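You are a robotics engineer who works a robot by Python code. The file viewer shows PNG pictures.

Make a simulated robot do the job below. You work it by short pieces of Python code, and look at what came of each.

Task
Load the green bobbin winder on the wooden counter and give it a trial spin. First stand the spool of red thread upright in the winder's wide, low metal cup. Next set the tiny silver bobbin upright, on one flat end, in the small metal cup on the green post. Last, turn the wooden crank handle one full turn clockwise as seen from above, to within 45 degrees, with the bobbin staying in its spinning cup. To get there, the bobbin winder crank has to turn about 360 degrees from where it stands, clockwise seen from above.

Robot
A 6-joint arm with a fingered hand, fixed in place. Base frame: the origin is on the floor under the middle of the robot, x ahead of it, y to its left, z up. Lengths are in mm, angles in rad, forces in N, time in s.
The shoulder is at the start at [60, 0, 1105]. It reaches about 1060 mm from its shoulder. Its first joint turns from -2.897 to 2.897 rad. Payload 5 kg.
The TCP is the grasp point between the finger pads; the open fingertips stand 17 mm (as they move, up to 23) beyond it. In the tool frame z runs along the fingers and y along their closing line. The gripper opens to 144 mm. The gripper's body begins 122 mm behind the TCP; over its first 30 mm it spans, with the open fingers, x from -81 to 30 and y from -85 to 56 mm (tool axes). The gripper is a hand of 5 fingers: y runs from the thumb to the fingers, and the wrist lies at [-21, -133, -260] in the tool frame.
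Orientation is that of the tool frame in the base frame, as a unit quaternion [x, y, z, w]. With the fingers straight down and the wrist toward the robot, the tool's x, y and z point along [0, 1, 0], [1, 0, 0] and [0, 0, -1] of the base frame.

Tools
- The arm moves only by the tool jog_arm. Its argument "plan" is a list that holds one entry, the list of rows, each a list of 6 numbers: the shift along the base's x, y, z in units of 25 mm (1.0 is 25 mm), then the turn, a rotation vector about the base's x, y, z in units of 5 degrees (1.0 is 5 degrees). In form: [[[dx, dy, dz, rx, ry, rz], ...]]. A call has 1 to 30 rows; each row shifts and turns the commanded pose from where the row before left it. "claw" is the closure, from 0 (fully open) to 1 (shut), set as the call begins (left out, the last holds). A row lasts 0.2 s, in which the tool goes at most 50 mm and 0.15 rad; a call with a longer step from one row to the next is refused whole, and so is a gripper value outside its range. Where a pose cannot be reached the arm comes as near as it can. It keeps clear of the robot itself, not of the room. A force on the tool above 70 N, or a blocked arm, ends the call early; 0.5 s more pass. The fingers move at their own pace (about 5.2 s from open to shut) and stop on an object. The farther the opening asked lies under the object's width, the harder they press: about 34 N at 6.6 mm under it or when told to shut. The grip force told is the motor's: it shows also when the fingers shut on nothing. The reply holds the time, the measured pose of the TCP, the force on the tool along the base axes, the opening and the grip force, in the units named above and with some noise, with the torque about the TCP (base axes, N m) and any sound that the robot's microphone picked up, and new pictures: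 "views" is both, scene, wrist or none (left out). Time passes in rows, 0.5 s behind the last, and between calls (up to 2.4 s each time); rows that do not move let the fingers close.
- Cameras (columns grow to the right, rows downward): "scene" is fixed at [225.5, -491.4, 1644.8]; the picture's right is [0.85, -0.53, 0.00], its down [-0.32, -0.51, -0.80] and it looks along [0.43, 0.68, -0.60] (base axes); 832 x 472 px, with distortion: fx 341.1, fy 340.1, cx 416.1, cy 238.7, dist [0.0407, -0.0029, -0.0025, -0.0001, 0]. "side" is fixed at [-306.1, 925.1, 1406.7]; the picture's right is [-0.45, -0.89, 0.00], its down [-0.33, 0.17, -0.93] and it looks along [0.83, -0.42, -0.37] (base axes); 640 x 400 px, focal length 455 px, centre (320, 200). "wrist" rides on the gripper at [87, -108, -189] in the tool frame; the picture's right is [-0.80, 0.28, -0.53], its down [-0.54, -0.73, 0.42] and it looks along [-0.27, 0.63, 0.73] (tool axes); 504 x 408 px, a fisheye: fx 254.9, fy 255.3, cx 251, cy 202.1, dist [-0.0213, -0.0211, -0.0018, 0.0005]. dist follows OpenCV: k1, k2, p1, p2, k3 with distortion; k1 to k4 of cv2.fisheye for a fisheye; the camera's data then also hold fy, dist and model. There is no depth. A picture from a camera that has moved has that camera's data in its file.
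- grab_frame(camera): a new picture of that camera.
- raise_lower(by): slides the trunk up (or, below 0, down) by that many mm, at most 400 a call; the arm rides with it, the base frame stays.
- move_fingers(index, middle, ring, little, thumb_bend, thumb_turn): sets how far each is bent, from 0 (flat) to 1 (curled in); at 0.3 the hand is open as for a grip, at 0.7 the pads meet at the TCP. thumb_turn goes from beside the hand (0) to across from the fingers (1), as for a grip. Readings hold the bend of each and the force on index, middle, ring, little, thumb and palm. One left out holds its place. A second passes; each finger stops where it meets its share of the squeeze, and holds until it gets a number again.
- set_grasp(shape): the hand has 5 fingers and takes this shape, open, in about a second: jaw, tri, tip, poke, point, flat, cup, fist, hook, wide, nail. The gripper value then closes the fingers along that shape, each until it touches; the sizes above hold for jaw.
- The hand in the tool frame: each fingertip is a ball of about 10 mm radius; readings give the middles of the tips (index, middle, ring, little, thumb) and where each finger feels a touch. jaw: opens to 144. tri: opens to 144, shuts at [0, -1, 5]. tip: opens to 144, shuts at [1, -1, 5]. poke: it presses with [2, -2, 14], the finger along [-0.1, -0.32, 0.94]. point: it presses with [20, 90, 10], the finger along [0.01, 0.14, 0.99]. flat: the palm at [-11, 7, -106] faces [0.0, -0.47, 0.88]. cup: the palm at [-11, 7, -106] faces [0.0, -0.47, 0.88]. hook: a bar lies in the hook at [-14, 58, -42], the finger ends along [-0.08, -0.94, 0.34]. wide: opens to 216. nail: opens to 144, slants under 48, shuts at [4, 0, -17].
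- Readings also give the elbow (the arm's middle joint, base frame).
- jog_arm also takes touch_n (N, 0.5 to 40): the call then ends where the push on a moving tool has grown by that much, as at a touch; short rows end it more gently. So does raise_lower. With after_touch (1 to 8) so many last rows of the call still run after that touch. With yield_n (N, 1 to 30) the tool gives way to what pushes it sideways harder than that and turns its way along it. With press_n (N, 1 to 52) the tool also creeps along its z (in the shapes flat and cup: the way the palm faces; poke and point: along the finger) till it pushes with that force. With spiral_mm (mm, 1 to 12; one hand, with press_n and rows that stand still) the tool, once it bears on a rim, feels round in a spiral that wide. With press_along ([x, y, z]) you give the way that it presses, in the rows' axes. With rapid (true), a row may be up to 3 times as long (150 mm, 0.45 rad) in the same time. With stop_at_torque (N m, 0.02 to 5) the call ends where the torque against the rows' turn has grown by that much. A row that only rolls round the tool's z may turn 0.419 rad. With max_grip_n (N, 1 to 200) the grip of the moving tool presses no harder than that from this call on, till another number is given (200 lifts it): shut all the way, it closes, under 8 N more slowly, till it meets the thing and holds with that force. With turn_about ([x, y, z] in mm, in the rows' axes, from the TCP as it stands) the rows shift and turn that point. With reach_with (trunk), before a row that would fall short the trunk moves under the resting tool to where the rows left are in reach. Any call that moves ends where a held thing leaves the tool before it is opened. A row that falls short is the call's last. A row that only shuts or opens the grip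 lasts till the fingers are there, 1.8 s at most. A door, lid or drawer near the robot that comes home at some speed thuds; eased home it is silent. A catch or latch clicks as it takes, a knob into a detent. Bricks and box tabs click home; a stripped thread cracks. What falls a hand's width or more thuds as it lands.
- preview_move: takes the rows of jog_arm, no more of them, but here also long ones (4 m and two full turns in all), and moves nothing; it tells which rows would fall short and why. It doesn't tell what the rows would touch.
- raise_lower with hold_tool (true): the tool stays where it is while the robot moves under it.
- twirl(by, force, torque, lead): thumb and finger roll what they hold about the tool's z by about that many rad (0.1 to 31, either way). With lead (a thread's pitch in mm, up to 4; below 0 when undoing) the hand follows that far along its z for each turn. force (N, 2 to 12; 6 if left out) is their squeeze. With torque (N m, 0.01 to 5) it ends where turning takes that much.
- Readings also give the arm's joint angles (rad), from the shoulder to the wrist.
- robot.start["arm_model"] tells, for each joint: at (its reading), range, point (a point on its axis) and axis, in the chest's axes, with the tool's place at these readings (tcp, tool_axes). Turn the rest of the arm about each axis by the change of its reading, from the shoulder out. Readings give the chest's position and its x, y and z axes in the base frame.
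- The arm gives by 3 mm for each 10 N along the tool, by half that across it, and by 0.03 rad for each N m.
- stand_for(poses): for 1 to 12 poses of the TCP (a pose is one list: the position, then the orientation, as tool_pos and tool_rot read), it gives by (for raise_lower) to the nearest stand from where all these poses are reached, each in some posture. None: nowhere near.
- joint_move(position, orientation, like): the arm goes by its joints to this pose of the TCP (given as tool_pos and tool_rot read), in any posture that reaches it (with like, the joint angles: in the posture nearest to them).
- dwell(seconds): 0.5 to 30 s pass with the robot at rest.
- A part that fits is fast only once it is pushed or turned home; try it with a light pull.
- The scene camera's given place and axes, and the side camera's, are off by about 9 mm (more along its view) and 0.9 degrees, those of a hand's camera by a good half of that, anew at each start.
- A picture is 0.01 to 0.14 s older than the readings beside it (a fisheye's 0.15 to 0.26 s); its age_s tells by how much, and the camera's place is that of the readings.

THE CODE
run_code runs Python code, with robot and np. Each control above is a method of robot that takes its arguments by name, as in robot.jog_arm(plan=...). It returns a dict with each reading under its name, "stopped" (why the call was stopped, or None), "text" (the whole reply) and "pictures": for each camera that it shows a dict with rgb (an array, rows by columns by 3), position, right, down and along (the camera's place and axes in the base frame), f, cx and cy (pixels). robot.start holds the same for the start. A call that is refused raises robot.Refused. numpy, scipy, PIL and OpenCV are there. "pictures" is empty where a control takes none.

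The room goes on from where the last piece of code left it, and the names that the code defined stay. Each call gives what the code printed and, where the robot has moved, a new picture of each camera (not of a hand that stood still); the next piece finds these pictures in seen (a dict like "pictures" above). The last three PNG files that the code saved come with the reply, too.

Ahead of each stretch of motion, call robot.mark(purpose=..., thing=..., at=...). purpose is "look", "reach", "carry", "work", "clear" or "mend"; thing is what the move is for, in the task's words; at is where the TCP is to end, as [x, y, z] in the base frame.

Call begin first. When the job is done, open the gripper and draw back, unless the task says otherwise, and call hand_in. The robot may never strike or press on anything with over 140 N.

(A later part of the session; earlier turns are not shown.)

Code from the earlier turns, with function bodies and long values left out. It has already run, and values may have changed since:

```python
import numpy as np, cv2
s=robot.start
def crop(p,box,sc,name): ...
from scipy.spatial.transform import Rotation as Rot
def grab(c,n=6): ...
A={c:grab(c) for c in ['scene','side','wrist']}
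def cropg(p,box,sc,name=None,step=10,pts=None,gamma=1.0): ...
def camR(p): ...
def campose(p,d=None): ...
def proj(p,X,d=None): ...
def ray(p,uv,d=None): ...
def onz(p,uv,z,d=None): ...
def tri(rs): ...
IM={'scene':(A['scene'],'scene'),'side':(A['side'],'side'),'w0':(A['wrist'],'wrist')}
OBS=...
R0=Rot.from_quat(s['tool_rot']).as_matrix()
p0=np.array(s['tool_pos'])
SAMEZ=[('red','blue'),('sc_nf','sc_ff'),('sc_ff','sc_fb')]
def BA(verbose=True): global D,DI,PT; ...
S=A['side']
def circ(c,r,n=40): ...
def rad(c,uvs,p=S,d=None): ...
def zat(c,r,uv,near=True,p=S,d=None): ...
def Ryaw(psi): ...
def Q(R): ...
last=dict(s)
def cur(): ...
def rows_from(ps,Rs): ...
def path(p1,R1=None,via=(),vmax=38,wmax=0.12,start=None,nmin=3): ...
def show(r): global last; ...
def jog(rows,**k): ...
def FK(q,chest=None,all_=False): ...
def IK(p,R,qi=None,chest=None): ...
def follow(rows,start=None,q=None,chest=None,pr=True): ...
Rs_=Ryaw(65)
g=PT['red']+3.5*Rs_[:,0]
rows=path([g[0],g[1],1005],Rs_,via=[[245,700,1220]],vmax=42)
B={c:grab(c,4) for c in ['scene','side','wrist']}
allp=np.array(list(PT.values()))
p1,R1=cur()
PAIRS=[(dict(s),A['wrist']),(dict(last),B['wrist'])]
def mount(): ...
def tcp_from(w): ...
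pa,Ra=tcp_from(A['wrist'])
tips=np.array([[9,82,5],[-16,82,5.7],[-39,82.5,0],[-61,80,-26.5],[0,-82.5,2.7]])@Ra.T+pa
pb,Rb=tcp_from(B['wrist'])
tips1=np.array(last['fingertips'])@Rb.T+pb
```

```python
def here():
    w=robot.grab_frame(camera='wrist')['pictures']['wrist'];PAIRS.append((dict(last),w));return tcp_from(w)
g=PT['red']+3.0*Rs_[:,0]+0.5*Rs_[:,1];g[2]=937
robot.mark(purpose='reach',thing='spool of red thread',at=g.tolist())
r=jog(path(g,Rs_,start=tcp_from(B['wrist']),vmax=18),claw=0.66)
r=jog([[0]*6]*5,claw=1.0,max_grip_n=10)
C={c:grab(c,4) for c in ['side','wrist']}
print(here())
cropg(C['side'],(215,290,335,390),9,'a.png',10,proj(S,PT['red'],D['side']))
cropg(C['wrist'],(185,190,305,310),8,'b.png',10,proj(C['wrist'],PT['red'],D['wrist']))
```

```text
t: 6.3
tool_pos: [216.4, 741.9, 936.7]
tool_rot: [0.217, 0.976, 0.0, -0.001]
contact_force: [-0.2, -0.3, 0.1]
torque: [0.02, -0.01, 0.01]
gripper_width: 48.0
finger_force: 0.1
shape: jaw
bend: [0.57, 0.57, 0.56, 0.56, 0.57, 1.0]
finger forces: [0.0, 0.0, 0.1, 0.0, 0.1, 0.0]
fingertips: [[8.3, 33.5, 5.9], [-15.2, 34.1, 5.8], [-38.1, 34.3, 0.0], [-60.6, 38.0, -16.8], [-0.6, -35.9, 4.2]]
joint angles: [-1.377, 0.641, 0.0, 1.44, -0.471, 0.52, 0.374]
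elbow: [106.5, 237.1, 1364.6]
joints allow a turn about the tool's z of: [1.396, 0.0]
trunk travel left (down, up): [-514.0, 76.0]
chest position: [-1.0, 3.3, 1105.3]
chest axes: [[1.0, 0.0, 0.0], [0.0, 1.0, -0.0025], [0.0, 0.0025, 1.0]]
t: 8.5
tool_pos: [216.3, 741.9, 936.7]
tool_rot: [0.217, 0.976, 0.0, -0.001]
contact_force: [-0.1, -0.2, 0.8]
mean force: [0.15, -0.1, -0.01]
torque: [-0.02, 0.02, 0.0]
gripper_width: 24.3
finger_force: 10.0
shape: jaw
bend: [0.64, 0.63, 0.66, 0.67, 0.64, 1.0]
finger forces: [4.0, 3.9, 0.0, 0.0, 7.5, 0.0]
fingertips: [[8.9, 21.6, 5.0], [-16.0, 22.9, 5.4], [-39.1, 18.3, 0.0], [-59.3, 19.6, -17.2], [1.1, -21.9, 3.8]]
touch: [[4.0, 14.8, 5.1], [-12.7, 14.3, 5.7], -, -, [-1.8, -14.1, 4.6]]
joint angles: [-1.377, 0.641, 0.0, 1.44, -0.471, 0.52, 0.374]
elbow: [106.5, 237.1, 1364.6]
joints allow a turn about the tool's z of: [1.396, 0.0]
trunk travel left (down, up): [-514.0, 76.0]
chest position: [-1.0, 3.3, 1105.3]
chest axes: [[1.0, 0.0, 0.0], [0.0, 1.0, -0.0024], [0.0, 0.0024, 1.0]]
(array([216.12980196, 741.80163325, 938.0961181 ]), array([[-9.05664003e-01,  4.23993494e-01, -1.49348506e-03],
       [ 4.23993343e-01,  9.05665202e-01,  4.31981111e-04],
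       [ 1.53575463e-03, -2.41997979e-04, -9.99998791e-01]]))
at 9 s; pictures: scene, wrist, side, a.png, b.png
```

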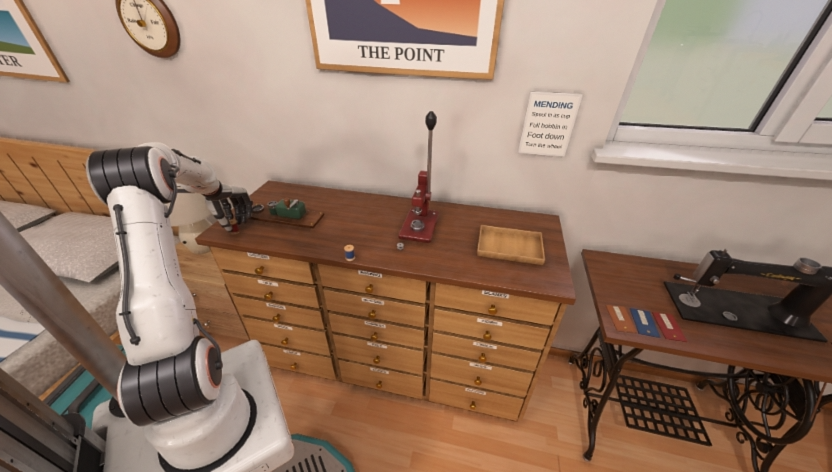

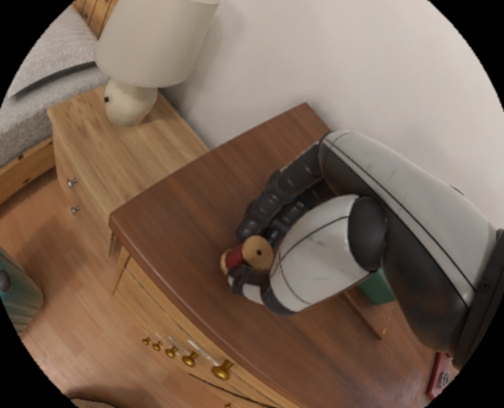

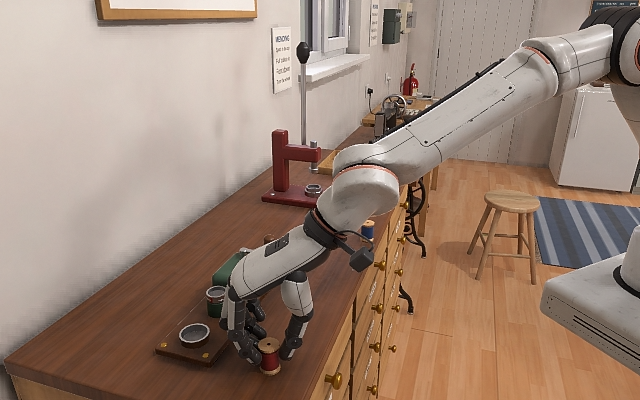

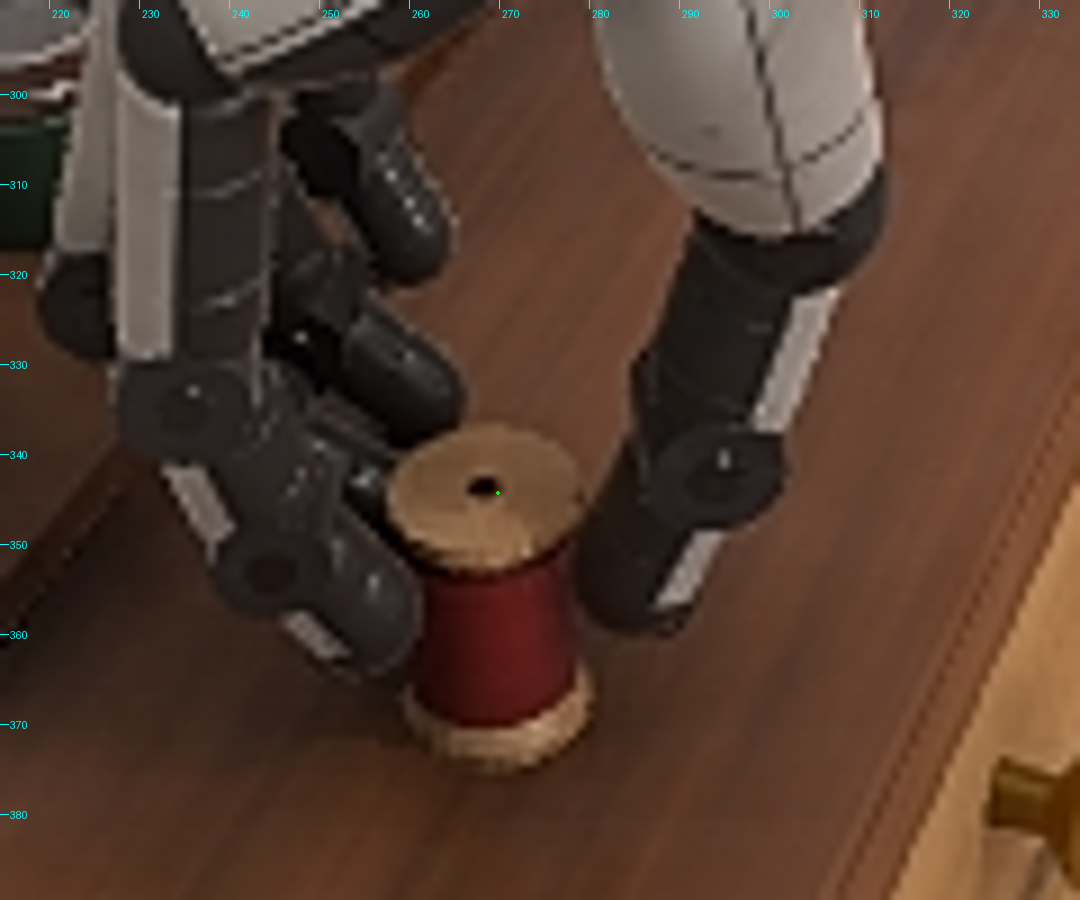

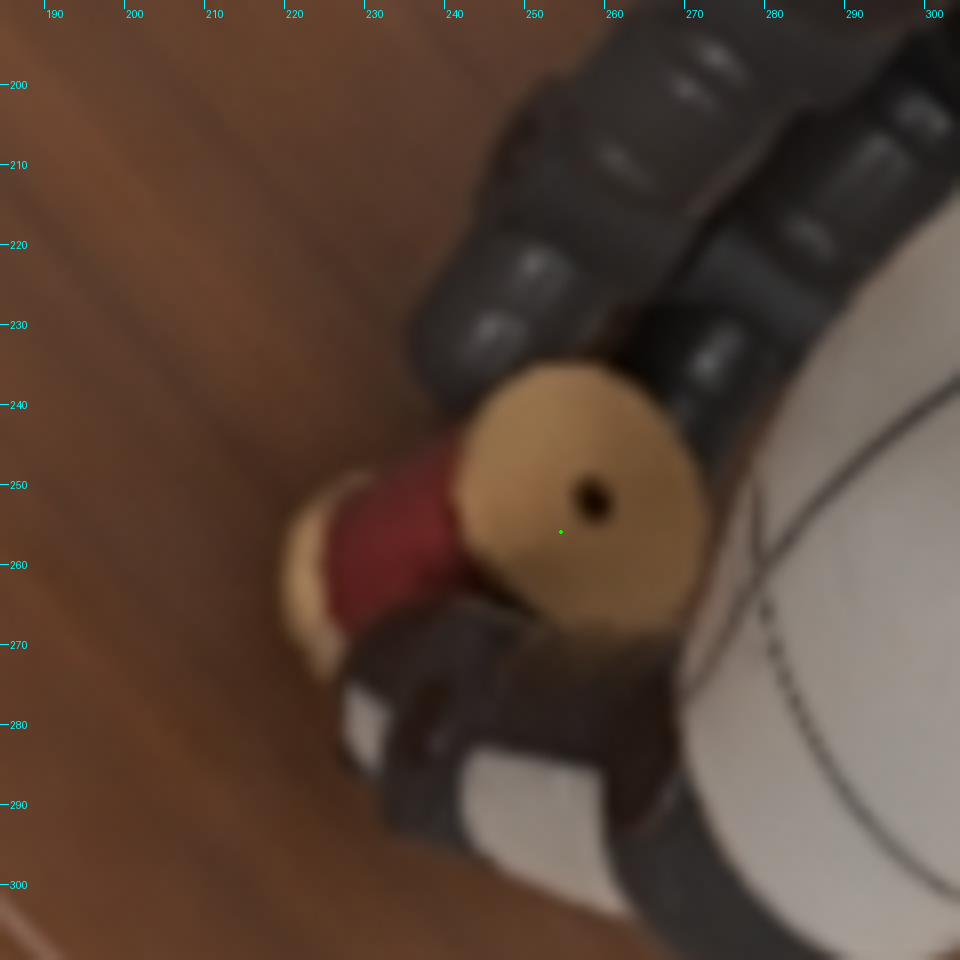

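```python
Xs=tri([ray(S,(268.2,343.5),D['side']),ray(C['wrist'],(258.6,251.8),D['wrist'])]);pc,Rc=cur()
print(Xs,Rc.T@(Xs-pc),proj(S,Xs,D['side']),proj(C['wrist'],Xs,D['wrist']))
off=np.array([-4,1.3,0])
t=PT['wide']-Rs_@off;t[2]=951
robot.mark(purpose='carry',thing='spool of red thread into the wide metal cup',at=t.tolist())
rows=path([t[0],t[1],972],Rs_,via=[[pc[0],pc[1],1010],[t[0]-8,t[1]-8,1015]],vmax=22)
print(robot.preview_move(plan=[rows+[[0,0,-1,0,0,0]]])['text'])
r=jog(rows)
E={c:grab(c,4) for c in ['side','wrist','scene']}
print(here())
cropg(E['side'],(160,280,240,360),12,'a.png',10,proj(S,circ(PT['wide'],22.5),D['side']))
cropg(E['wrist'],(185,210,285,310),10,'b.png',10,proj(E['wrist'],circ(PT['wide'],22.5),D['wrist']))
```

```text
[220.2535669  742.12563021 947.50183799] [ -3.46439805   1.87491135 -10.80943836] [[267.69261969 342.86992258]] [[257.42693304 252.46229126]]
every row is in reach
fingertips at the last pose, as now bent (base frame): [[319.0, 856.0, 942.0], [342.0, 847.0, 941.0], [361.0, 833.0, 947.0], [381.0, 826.0, 964.0], [308.0, 813.0, 943.0]]
t: 11.7
tool_pos: [317.3, 832.8, 973.6]
tool_rot: [0.217, 0.976, 0.0, -0.001]
contact_force: [-0.1, -0.7, 0.1]
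torque: [0.02, 0.02, 0.0]
gripper_width: 24.2
finger_force: 9.9
shape: jaw
bend: [0.64, 0.63, 0.66, 0.67, 0.64, 1.0]
finger forces: [3.8, 3.9, 0.1, 0.1, 7.4, 0.1]
fingertips: [[8.9, 21.6, 5.0], [-16.0, 22.9, 5.4], [-39.1, 18.3, 0.0], [-59.3, 19.6, -17.2], [1.1, -21.9, 3.8]]
touch: [[4.3, 14.2, 5.1], [-13.0, 14.9, 5.0], -, -, [-2.2, -13.9, 3.3]]
joint angles: [-1.267, 1.021, 0.0, 0.696, -0.353, 0.911, -0.052]
elbow: [157.0, 305.0, 1253.6]
joints allow a turn about the tool's z of: [0.524, -0.524]
trunk travel left (down, up): [-514.0, 76.0]
chest position: [-0.6, 3.7, 1105.3]
chest axes: [[1.0, 0.0, -0.0003], [0.0, 1.0, -0.0028], [0.0003, 0.0028, 1.0]]
(array([316.37839583, 833.32082547, 973.63051252]), array([[-9.05558195e-01,  4.24222020e-01, -1.79999769e-04],
       [ 4.24221619e-01,  9.05557786e-01,  1.05566646e-03],
       [ 6.10837151e-04,  8.79607621e-04, -9.99999427e-01]]))
at 12 s; pictures: scene, wrist, side, a.png, b.png
```

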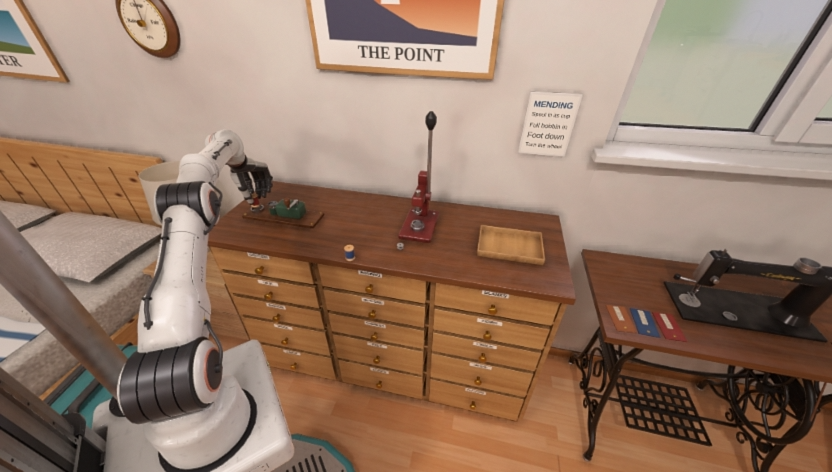

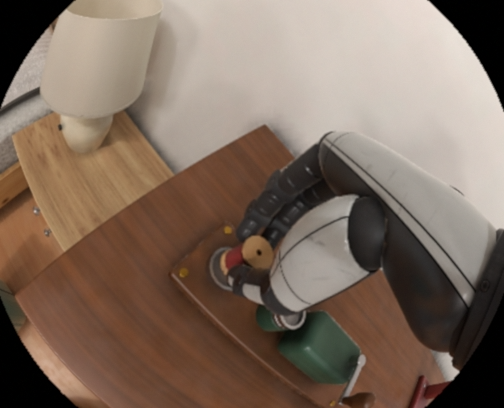

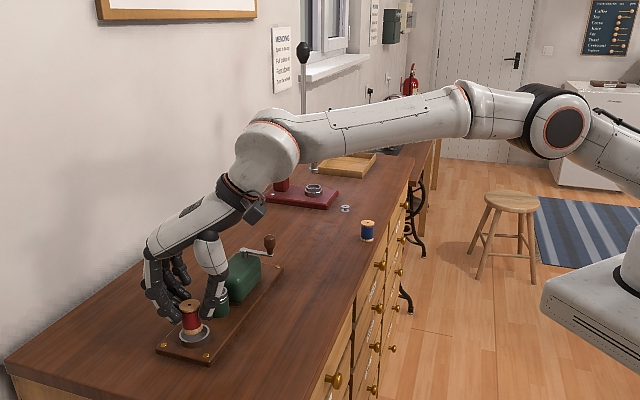

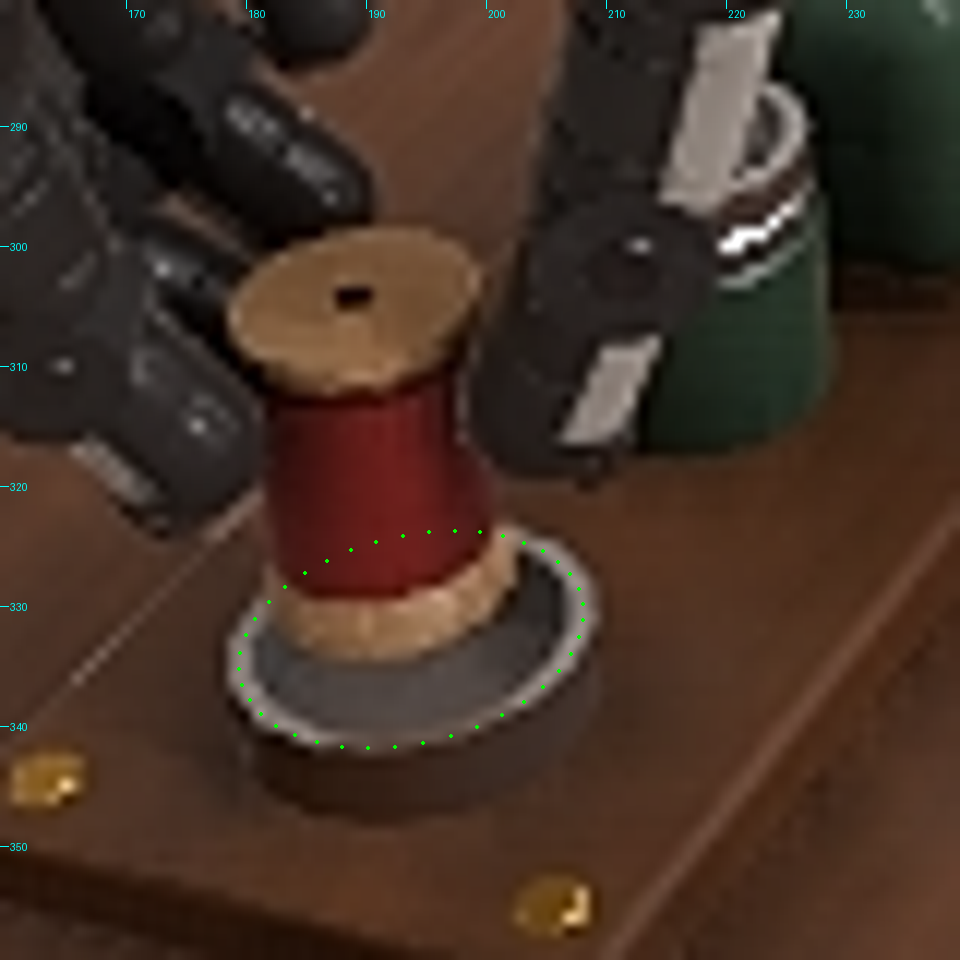

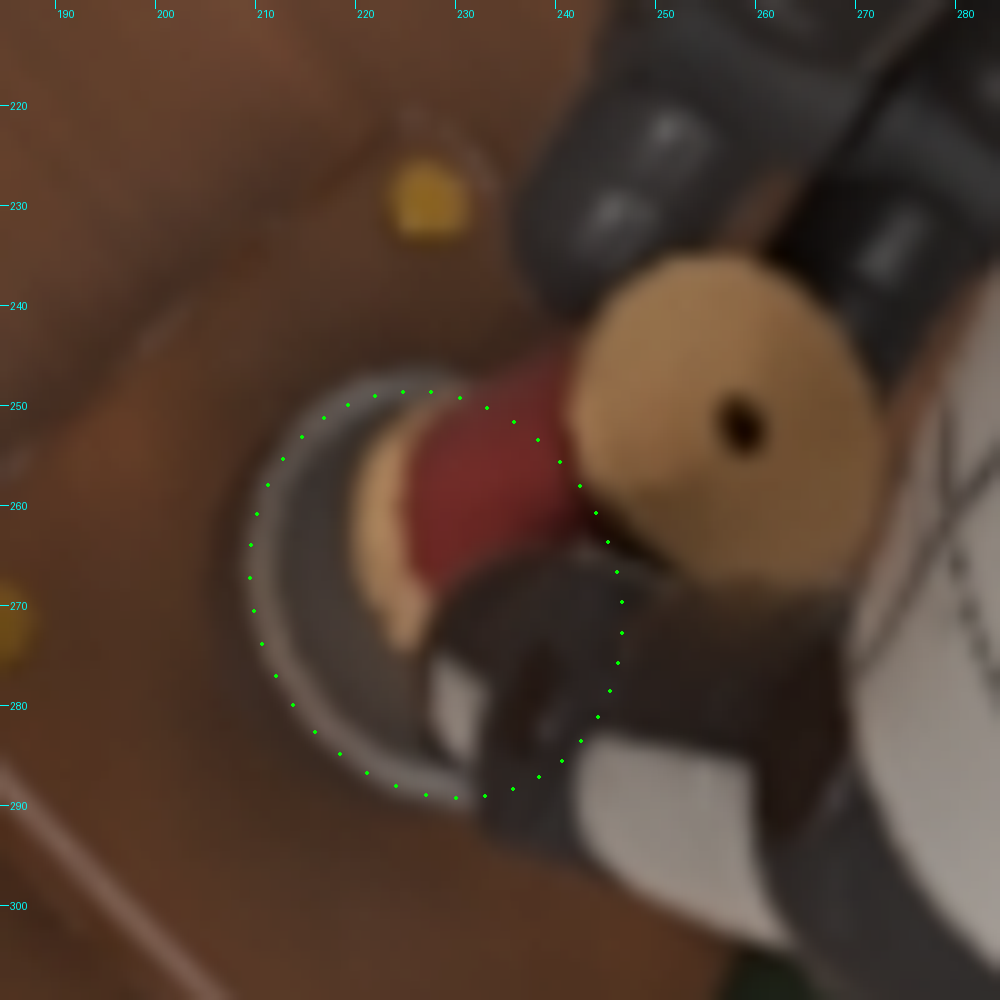

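```python
Xs=tri([ray(S,(188.9,304.2),D['side']),ray(E['wrist'],(258.6,252),D['wrist'])]);print(Xs,PT['wide'])
d=np.clip((PT['wide']-Xs)[:2],-2,2)*0.8
dz=[3,4,4,4,3,2]+[1]*8
rows=[[d[0]/50*(i<2),d[1]/50*(i<2),-z/25,0,0,0] for i,z in enumerate(dz)]
r=jog([[float(x) for x in q] for q in rows],touch_n=2.5)
F={c:grab(c,4) for c in ['side','wrist']}
cropg(F['side'],(160,280,240,360),12,'a.png',10)
cropg(F['wrist'],(170,210,380,408),5,'b.png',10)
```

```text
[322.27305357 834.22337696 981.54695283] [321.84511913 831.63501871 925.75993765]
t: 14.3
tool_pos: [318.1, 831.2, 950.1]
tool_rot: [0.217, 0.976, 0.001, 0.0]
contact_force: [0.4, -0.2, 0.1]
torque: [0.0, -0.03, -0.01]
gripper_width: 22.9
finger_force: 10.4
shape: jaw
bend: [0.64, 0.63, 0.66, 0.67, 0.64, 1.0]
finger forces: [4.9, 5.0, 0.0, 0.0, 8.3, 0.0]
fingertips: [[8.3, 20.5, 6.7], [-15.2, 22.5, 5.4], [-39.1, 18.3, 0.0], [-59.3, 19.6, -17.2], [-0.5, -22.6, 3.7]]
touch: [[3.7, 15.2, 5.9], [-11.0, 15.2, 5.4], -, -, [-1.6, -13.5, 3.7]]
joint angles: [-1.265, 1.019, 0.0, 0.754, -0.34, 0.846, -0.024]
elbow: [156.6, 306.7, 1256.1]
joints allow a turn about the tool's z of: [0.524, -0.524]
trunk travel left (down, up): [-514.0, 76.0]
chest position: [-0.7, 3.6, 1105.3]
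chest axes: [[1.0, 0.0, -0.0003], [0.0, 1.0, -0.0027], [0.0003, 0.0027, 1.0]]
stopped in row 10: the force on the tool changed by as much as was asked; the commanded pose now lies on the row's line, as far along as the tool got
at 14 s; pictures: scene, wrist, side, a.png, b.png
```

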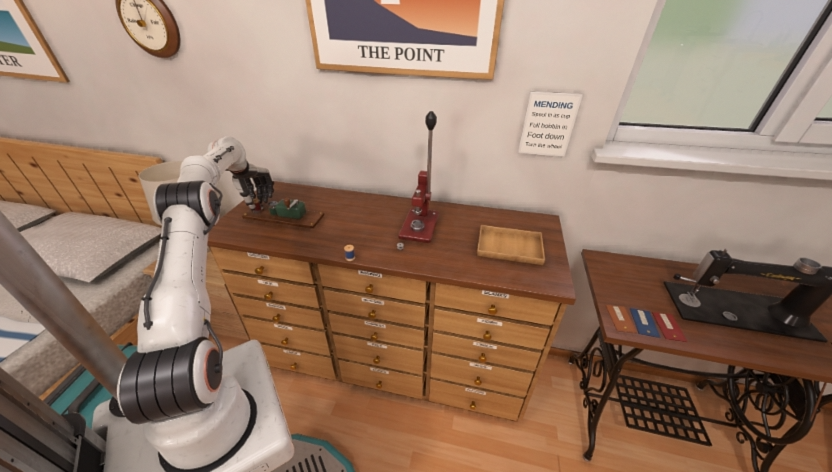

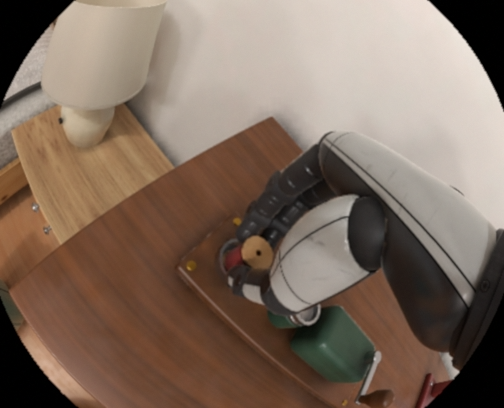

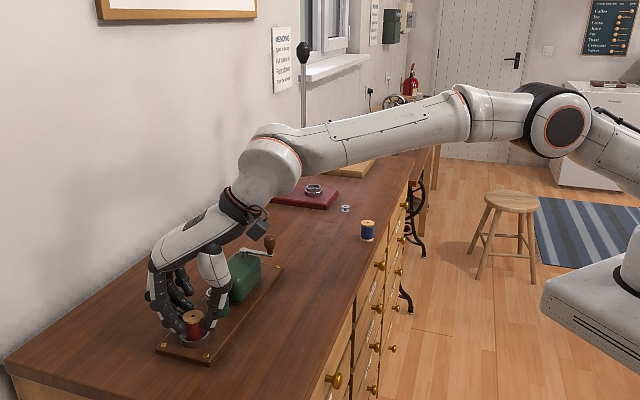

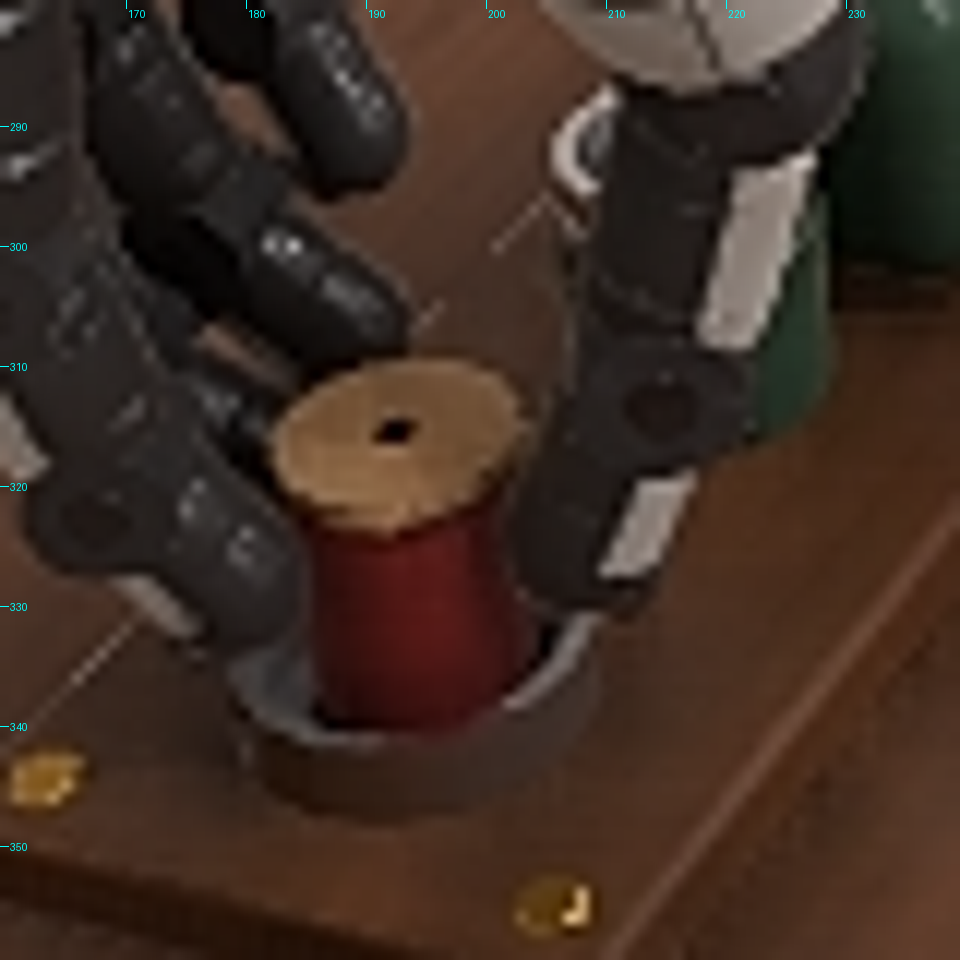

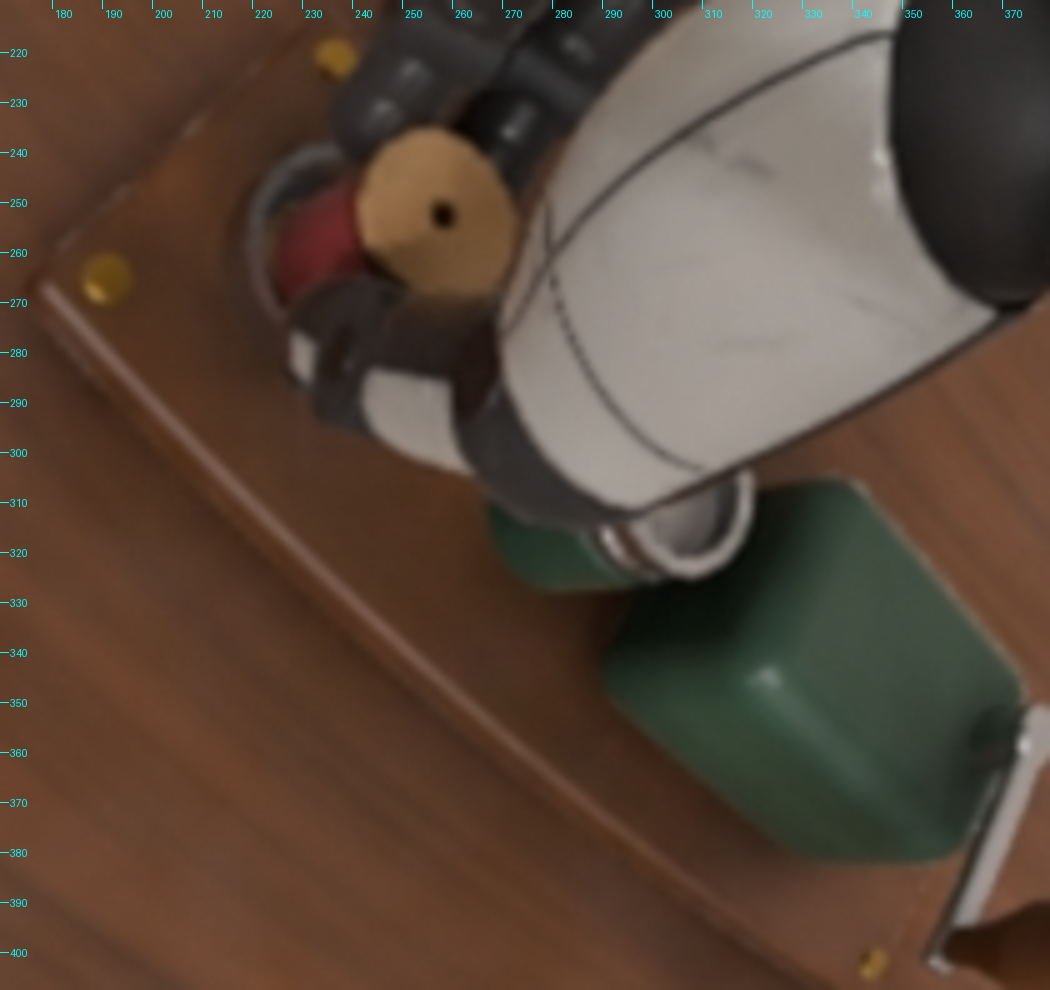

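```python
PAIRS.append((dict(last),F['wrist']))
robot.mark(purpose='clear',thing='spool of red thread',at=[345,770,1100])
r=jog([[0]*6]*2,claw=0.62)
pc,Rc=cur()
rows=path([345,770,1100],Ryaw(58),via=[[pc[0],pc[1],1050]],vmax=28)
print(robot.preview_move(plan=[rows])['text'])
r=jog(rows)
robot.mark(purpose='reach',thing='tiny silver bobbin',at=[694,339,916])
r=robot.set_grasp(shape='tip');show(r)
G={c:grab(c,4) for c in ['side','wrist','scene']}
PAIRS.append((dict(last),G['wrist']))
cropg(G['side'],(140,130,320,370),5,'a.png',10)
cropg(G['wrist'],(110,190,340,390),5,'b.png',10,proj(G['wrist'],np.array(list(PT.values())),D['wrist']))
```

```text
t: 16.1
tool_pos: [318.0, 831.4, 949.9]
tool_rot: [0.217, 0.976, 0.0, -0.001]
contact_force: [-0.8, 0.5, 0.4]
mean force: [0.01, -0.05, 0.31]
torque: [0.02, -0.01, 0.0]
gripper_width: 51.3
finger_force: 0.0
shape: jaw
bend: [0.55, 0.55, 0.55, 0.55, 0.56, 1.0]
finger forces: [0.0, 0.0, 0.0, 0.1, 0.0, 0.0]
fingertips: [[8.9, 37.2, 6.1], [-15.9, 37.3, 5.8], [-38.4, 38.2, 0.1], [-60.3, 41.0, -17.9], [0.2, -37.6, 4.1]]
joint angles: [-1.265, 1.021, 0.0, 0.75, -0.34, 0.848, -0.026]
elbow: [156.7, 309.0, 1256.2]
joints allow a turn about the tool's z of: [0.524, -0.524]
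trunk travel left (down, up): [-514.0, 76.0]
chest position: [-0.6, 3.7, 1105.3]
chest axes: [[1.0, 0.0, -0.0003], [0.0, 1.0, -0.0028], [0.0003, 0.0028, 1.0]]
every row is in reach
fingertips at the last pose, as now bent (base frame): [[356.0, 806.0, 1095.0], [378.0, 793.0, 1095.0], [398.0, 781.0, 1101.0], [417.0, 773.0, 1118.0], [324.0, 737.0, 1097.0]]
t: 18.3
tool_pos: [345.2, 769.7, 1100.1]
tool_rot: [0.272, 0.962, 0.0, 0.002]
contact_force: [0.7, 0.0, 0.0]
torque: [-0.02, 0.03, 0.0]
gripper_width: 51.9
finger_force: 0.0
shape: jaw
bend: [0.55, 0.55, 0.55, 0.55, 0.56, 1.0]
finger forces: [0.0, 0.0, 0.0, 0.0, 0.1, 0.0]
fingertips: [[8.9, 37.2, 6.1], [-15.9, 37.3, 5.8], [-38.4, 38.2, 0.1], [-60.3, 41.0, -17.9], [0.2, -37.6, 4.1]]
joint angles: [-1.222, 0.75, 0.0, 0.853, -0.44, 1.058, -0.026]
elbow: [149.5, 253.1, 1334.2]
joints allow a turn about the tool's z of: [0.698, -0.698]
trunk travel left (down, up): [-514.0, 76.0]
chest position: [-0.6, 3.3, 1105.3]
chest axes: [[1.0, 0.0, -0.0004], [0.0, 1.0, -0.0025], [0.0004, 0.0025, 1.0]]
t: 19.2
tool_pos: [344.8, 769.7, 1100.1]
tool_rot: [0.272, 0.962, 0.0, 0.003]
contact_force: [-0.3, -0.3, -0.9]
torque: [0.02, -0.02, 0.0]
gripper_width: 132.5
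finger_force: 0.0
shape: tip
bend: [0.31, 0.92, 0.93, 0.93, 0.22, 1.0]
finger forces: [0.0, 0.1, 0.0, 0.1, 0.0, 0.1]
fingertips: [[1.7, 81.4, 3.8], [-12.6, -5.0, -64.3], [-36.2, -10.7, -71.8], [-52.5, -12.1, -81.4], [0.4, -82.5, 3.2]]
joint angles: [-1.223, 0.752, 0.0, 0.852, -0.443, 1.061, -0.026]
elbow: [151.6, 253.0, 1338.4]
trunk travel left (down, up): [-514.0, 76.0]
chest position: [-0.6, 3.4, 1105.3]
chest axes: [[1.0, 0.0, -0.0003], [0.0, 1.0, -0.0025], [0.0003, 0.0025, 1.0]]
at 22 s; pictures: scene, wrist, side, a.png, b.png
```

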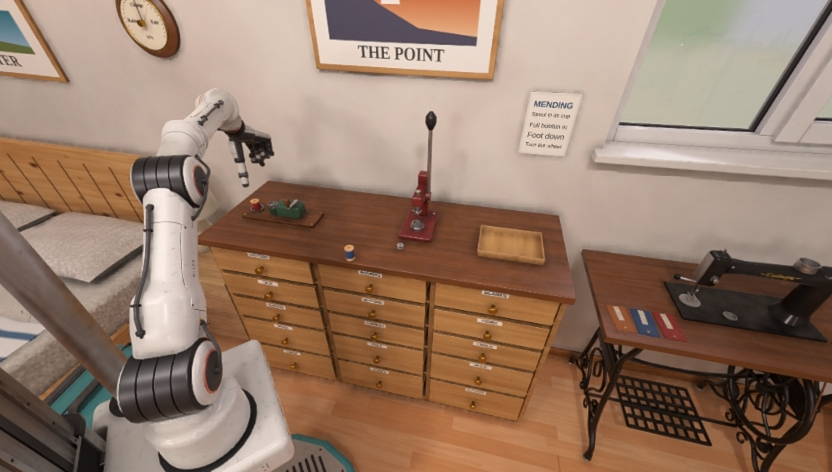

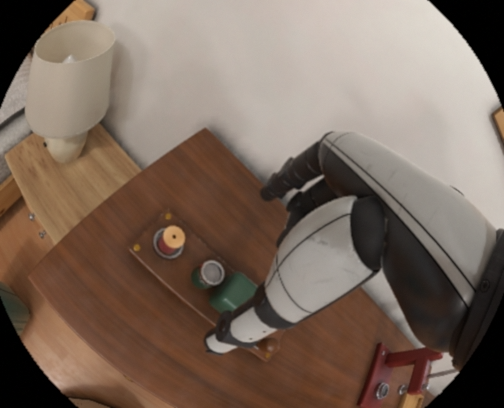

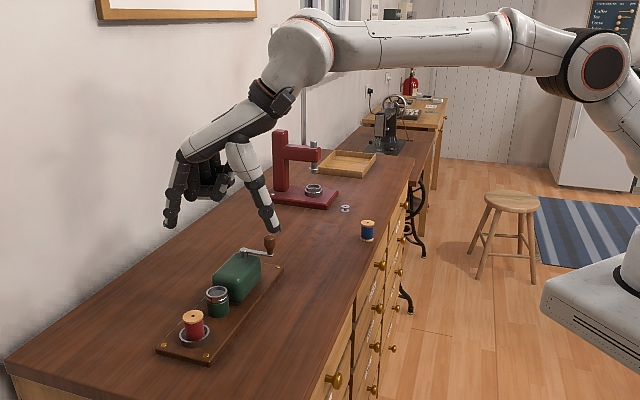

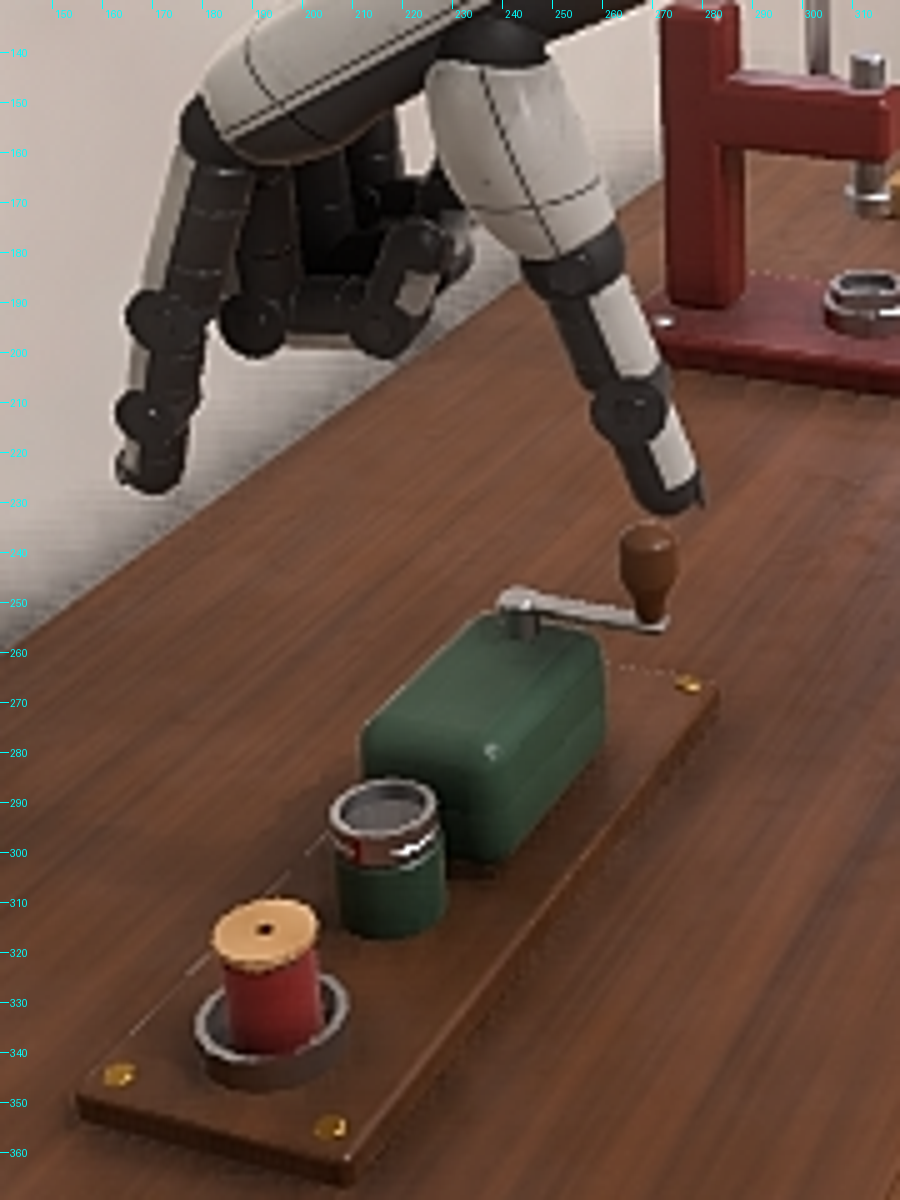

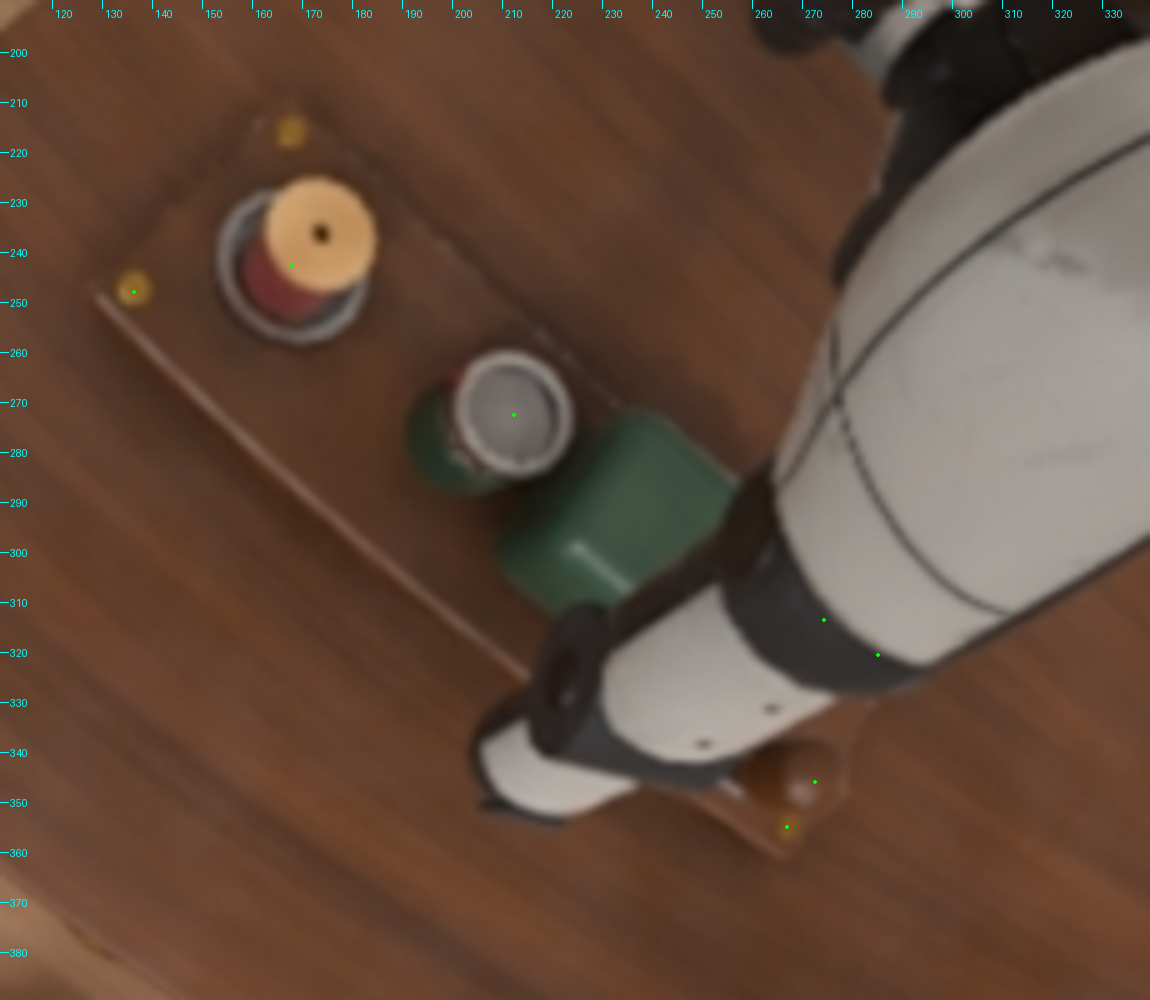

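```python
IM['wE']=(E['wrist'],'wrist');IM['wF']=(F['wrist'],'wrist');IM['wG']=(G['wrist'],'wrist')
OBS['sc_nf'].update(wG=(136.3,247.1),wF=(190.9,265.3));OBS['sc_nf'].pop('w1')
OBS['sc_nb']=dict(side=(163.2,344.4),wG=(167.7,215.7),wF=(236.7,221.1),wE=(227.4,229.5))
OBS['wide']['wG']=(167.9,242.7);OBS['small']['wG']=(212.2,272.3);OBS['sc_ff'].update(wG=(267.3,354.9),wF=(344.3,402.1))
OBS['red2']=dict(side=(192.3,315.3),wG=(173.7,236.1))
OBS['pb1']=dict(side=(325,203),w0=(174,187),scene=(399.3,235.3));OBS['pb2']=dict(side=(337,190.5),w0=(209.5,182),scene=(430,239))
OBS['ph1']=dict(side=(316.5,149.5),w0=(201,141.5),scene=(412.3,196.3))
SAMEZ.append(('sc_nf','sc_nb'))
BA()
for psi in (-20,-10,0,20):
    R=Ryaw(psi);print(psi,[(R.T@(PT[k]-PT['bob'])).round(0) for k in ['pb1','pb2','ph1','ram','blue']],IK(np.array([694,339,916.]),R)[0].round(2))
```

```text
scene [ 2.9 -3.4 -6. ] [ 0.21  0.37 -0.39]
side [ 4.6 -1.9  2. ] [-0.78  0.14 -0.06]
wrist [0.6 0.7 1.8] [-0.04  0.22 -0.09]
red [218.7 739.5 944.9] [1.  0.6 1.1] {'side': [0.2, -0.2], 'scene': [-0.0, -0.0], 'w1': [-0.0, -0.1]}
wide [321.9 832.2 925.9] [1.3 0.8 1.5] {'side': [-0.0, -0.2], 'scene': [-0.1, 0.6], 'wG': [0.0, -0.1]}
small [375.4 778.9 957.2] [1.4 0.8 1.4] {'side': [-0.0, -0.0], 'scene': [-0.1, 0.2], 'wG': [0.0, -0.0]}
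hub [450.8 704.2 985.3] [1.4 0.8 1.2] {'side': [-0.1, -0.2], 'scene': [0.3, 0.2], 'w0': [-0.1, 0.2], 'w1': [0.0, -0.1]}
knob [ 410.5  664.2 1021.2] [1.3 0.7 1. ] {'side': [0.4, 0.1], 'scene': [-0.2, 0.1], 'w0': [-0.1, -0.7], 'w1': [-0.1, 0.0]}
sc_nf [273.5 826.3 916. ] [1.  0.7 1.2] {'side': [-0.1, 0.1], 'scene': [-0.1, -0.2], 'wG': [0.1, -0.0], 'wF': [-0.0, 0.2]}
sc_ff [472.7 628.  915.9] [1.3 0.8 1.2] {'side': [0.0, -0.2], 'scene': [0.2, -0.6], 'w0': [-0.0, 0.0], 'w1': [-0.1, 0.0], 'wG': [-0.1, -0.0], 'wF': [-0.1, 0.1]}
sc_fb [527.  681.7 915.9] [1.6 1.7 1.3] {'scene': [0.2, -0.0], 'w0': [-0.1, 0.1]}
blue [519.9 378.2 945. ] [1.4 1.1 1.1] {'side': [-0.4, -0.0], 'scene': [0.2, 0.3], 'w0': [-0.0, 0.3]}
bob [694.1 339.5 913.8] [2.  1.4 2. ] {'side': [-0.1, -0.5], 'scene': [0.3, 0.3], 'w0': [-0.4, 0.2]}
ram [ 797.1  386.2 1076.6] [2.2 1.3 1.7] {'side': [0.0, -0.4], 'scene': [0.3, 0.1], 'w0': [-0.4, 0.1]}
pcup [795.5 386.8 942.5] [2.3 1.4 1.9] {'side': [0.3, 0.7], 'scene': [0.1, -0.3], 'w0': [0.0, -0.0], 'w1': [0.4, -0.1]}
pscrew [846.  494.  922.5] [3.2 1.5 2.2] {'side': [0.2, -0.0], 'w0': [0.0, 0.0], 'w1': [-0.1, -0.3]}
lever [ 844.2  391.8 1310.1] [2.4 1.2 1.3] {'side': [0.3, -0.1], 'scene': [0.2, -0.1], 'w0': [-0.3, -0.1]}
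sc_nb [327.4 880.8 916. ] [1.2 0.9 1.2] {'side': [-0.0, 0.0], 'wG': [0.1, 0.0], 'wF': [0.1, 0.0], 'wE': [-0.1, 0.0]}
red2 [321.  831.6 960.1] [1.3 0.8 1.4] {'side': [-0.0, -0.0], 'wG': [-0.0, 0.0]}
pb1 [718.5 386.6 918.1] [2.2 1.4 2.3] {'side': [0.6, 0.9], 'w0': [0.1, -0.4], 'scene': [-0.0, -0.7]}
pb2 [799.9 308.3 915.7] [2.6 1.6 2.1] {'side': [-0.6, -0.0], 'w0': [0.5, 0.3], 'scene': [-0.3, 0.0]}
ph1 [ 770.9  390.4 1059.4] [2.9 1.7 1.8] {'side': [-0.6, 0.2], 'w0': [1.4, -0.0], 'scene': [-1.4, 0.3]}
[('side', [-0.1, 0.3]), ('side', [0.1, 0.0]), ('side', [-0.2, -0.2]), ('side', [0.3, -0.3]), ('side', [-0.1, -0.3]), ('scene', [-0.4, -0.7]), ('scene', [0.2, -0.1]), ('scene', [0.1, 0.0]), ('scene', [0.3, -0.1]), ('w0', [0.2, -0.8]), ('w0', [0.1, 0.3]), ('w0', [-0.1, 0.2]), ('side', [0.2, -0.1]), ('side', [-0.2, 0.9]), ('side', [-0.1, 0.6]), ('side', [-0.0, -0.1]), ('side', [0.1, -0.4]), ('w1', [0.5, 0.2]), ('w1', [-0.1, 0.7])]
-20 [array([53.,  7., -4.]), array([  7., 110.,  -2.]), array([  74.,   55., -146.]), array([  79.,   81., -163.]), array([ -23., -177.,  -31.])] [-0.62  0.67  0.    1.46 -1.02  0.91  1.24]
-10 [array([51., 16., -4.]), array([-12., 110.,  -2.]), array([  63.,   67., -146.]), array([  64.,   93., -163.]), array([   8., -178.,  -31.])] [-0.6   0.63  0.    1.52 -0.97  0.75  1.13]
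0 [array([47., 24., -4.]), array([-31., 106.,  -2.]), array([  51.,   77., -146.]), array([  47.,  103., -163.]), array([  39., -174.,  -31.])] [-0.56  0.6   0.    1.57 -0.86  0.59  0.96]
20 [array([36., 39., -4.]), array([-66.,  89.,  -2.]), array([  22.,   90., -146.]), array([   9.,  113., -163.]), array([  96., -150.,  -31.])] [-0.48  0.58  0.    1.61 -0.35  0.38  0.26]
at 22 s; pictures: none, as the robot has not moved
```

```python
Rb_=Ryaw(-3)
robot.mark(purpose='reach',thing='tiny silver bobbin',at=[694,339,916])
rows=path([691,338.5,955],Rb_,via=[[440,600,1130],[660,338,1080]],vmax=40)
print(len(rows),robot.preview_move(plan=[rows])['text'])
r=jog(rows,claw=0.72)
H={c:grab(c,4) for c in ['side','wrist','scene']}
PAIRS.append((dict(last),H['wrist']))
pc,Rc=cur();tp=np.array(last['fingertips'])@Rc.T+pc
pts=np.r_[tp[[0,4]],[PT['bob']]]
cropg(H['side'],(300,140,390,230),11,'a.png',10,proj(S,pts,D['side']))
cropg(H['wrist'],(180,190,290,310),9,'b.png',10,proj(H['wrist'],pts,D['wrist']))
cropg(H['scene'],(360,190,440,260),12,'c.png',10,proj(H['scene'],pts,D['scene']))
```

```text
19 every row is in reach
fingertips at the last pose, as now bent (base frame): [[772.0, 335.0, 952.0], [685.0, 325.0, 1022.0], [679.0, 303.0, 1035.0], [676.0, 286.0, 1043.0], [608.0, 343.0, 953.0]]
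t: 27.0
tool_pos: [691.7, 339.1, 956.0]
tool_rot: [0.727, 0.686, 0.001, -0.003]
contact_force: [-0.1, 0.1, 0.5]
torque: [-0.07, 0.0, -0.05]
gripper_width: 41.0
finger_force: 0.1
shape: tip
bend: [0.58, 0.93, 0.95, 0.96, 0.59, 1.0]
finger forces: [0.0, 0.1, 0.0, 0.0, 0.0, 0.0]
fingertips: [[1.2, 30.1, 5.8], [-12.4, -4.4, -67.2], [-35.0, -10.2, -77.9], [-52.6, -12.5, -88.3], [0.4, -30.7, 4.2]]
joint angles: [-0.576, 0.541, 0.0, 1.55, -0.845, 0.707, 0.92]
elbow: [241.3, 120.0, 1387.0]
joints allow a turn about the tool's z of: [1.396, -0.349]
trunk travel left (down, up): [-514.0, 76.0]
chest position: [1.4, 1.7, 1103.7]
chest axes: [[1.0, 0.0, -0.0012], [0.0, 1.0, -0.0014], [0.0012, 0.0014, 1.0]]
at 27 s; pictures: scene, wrist, side, a.png, b.png, c.png
```

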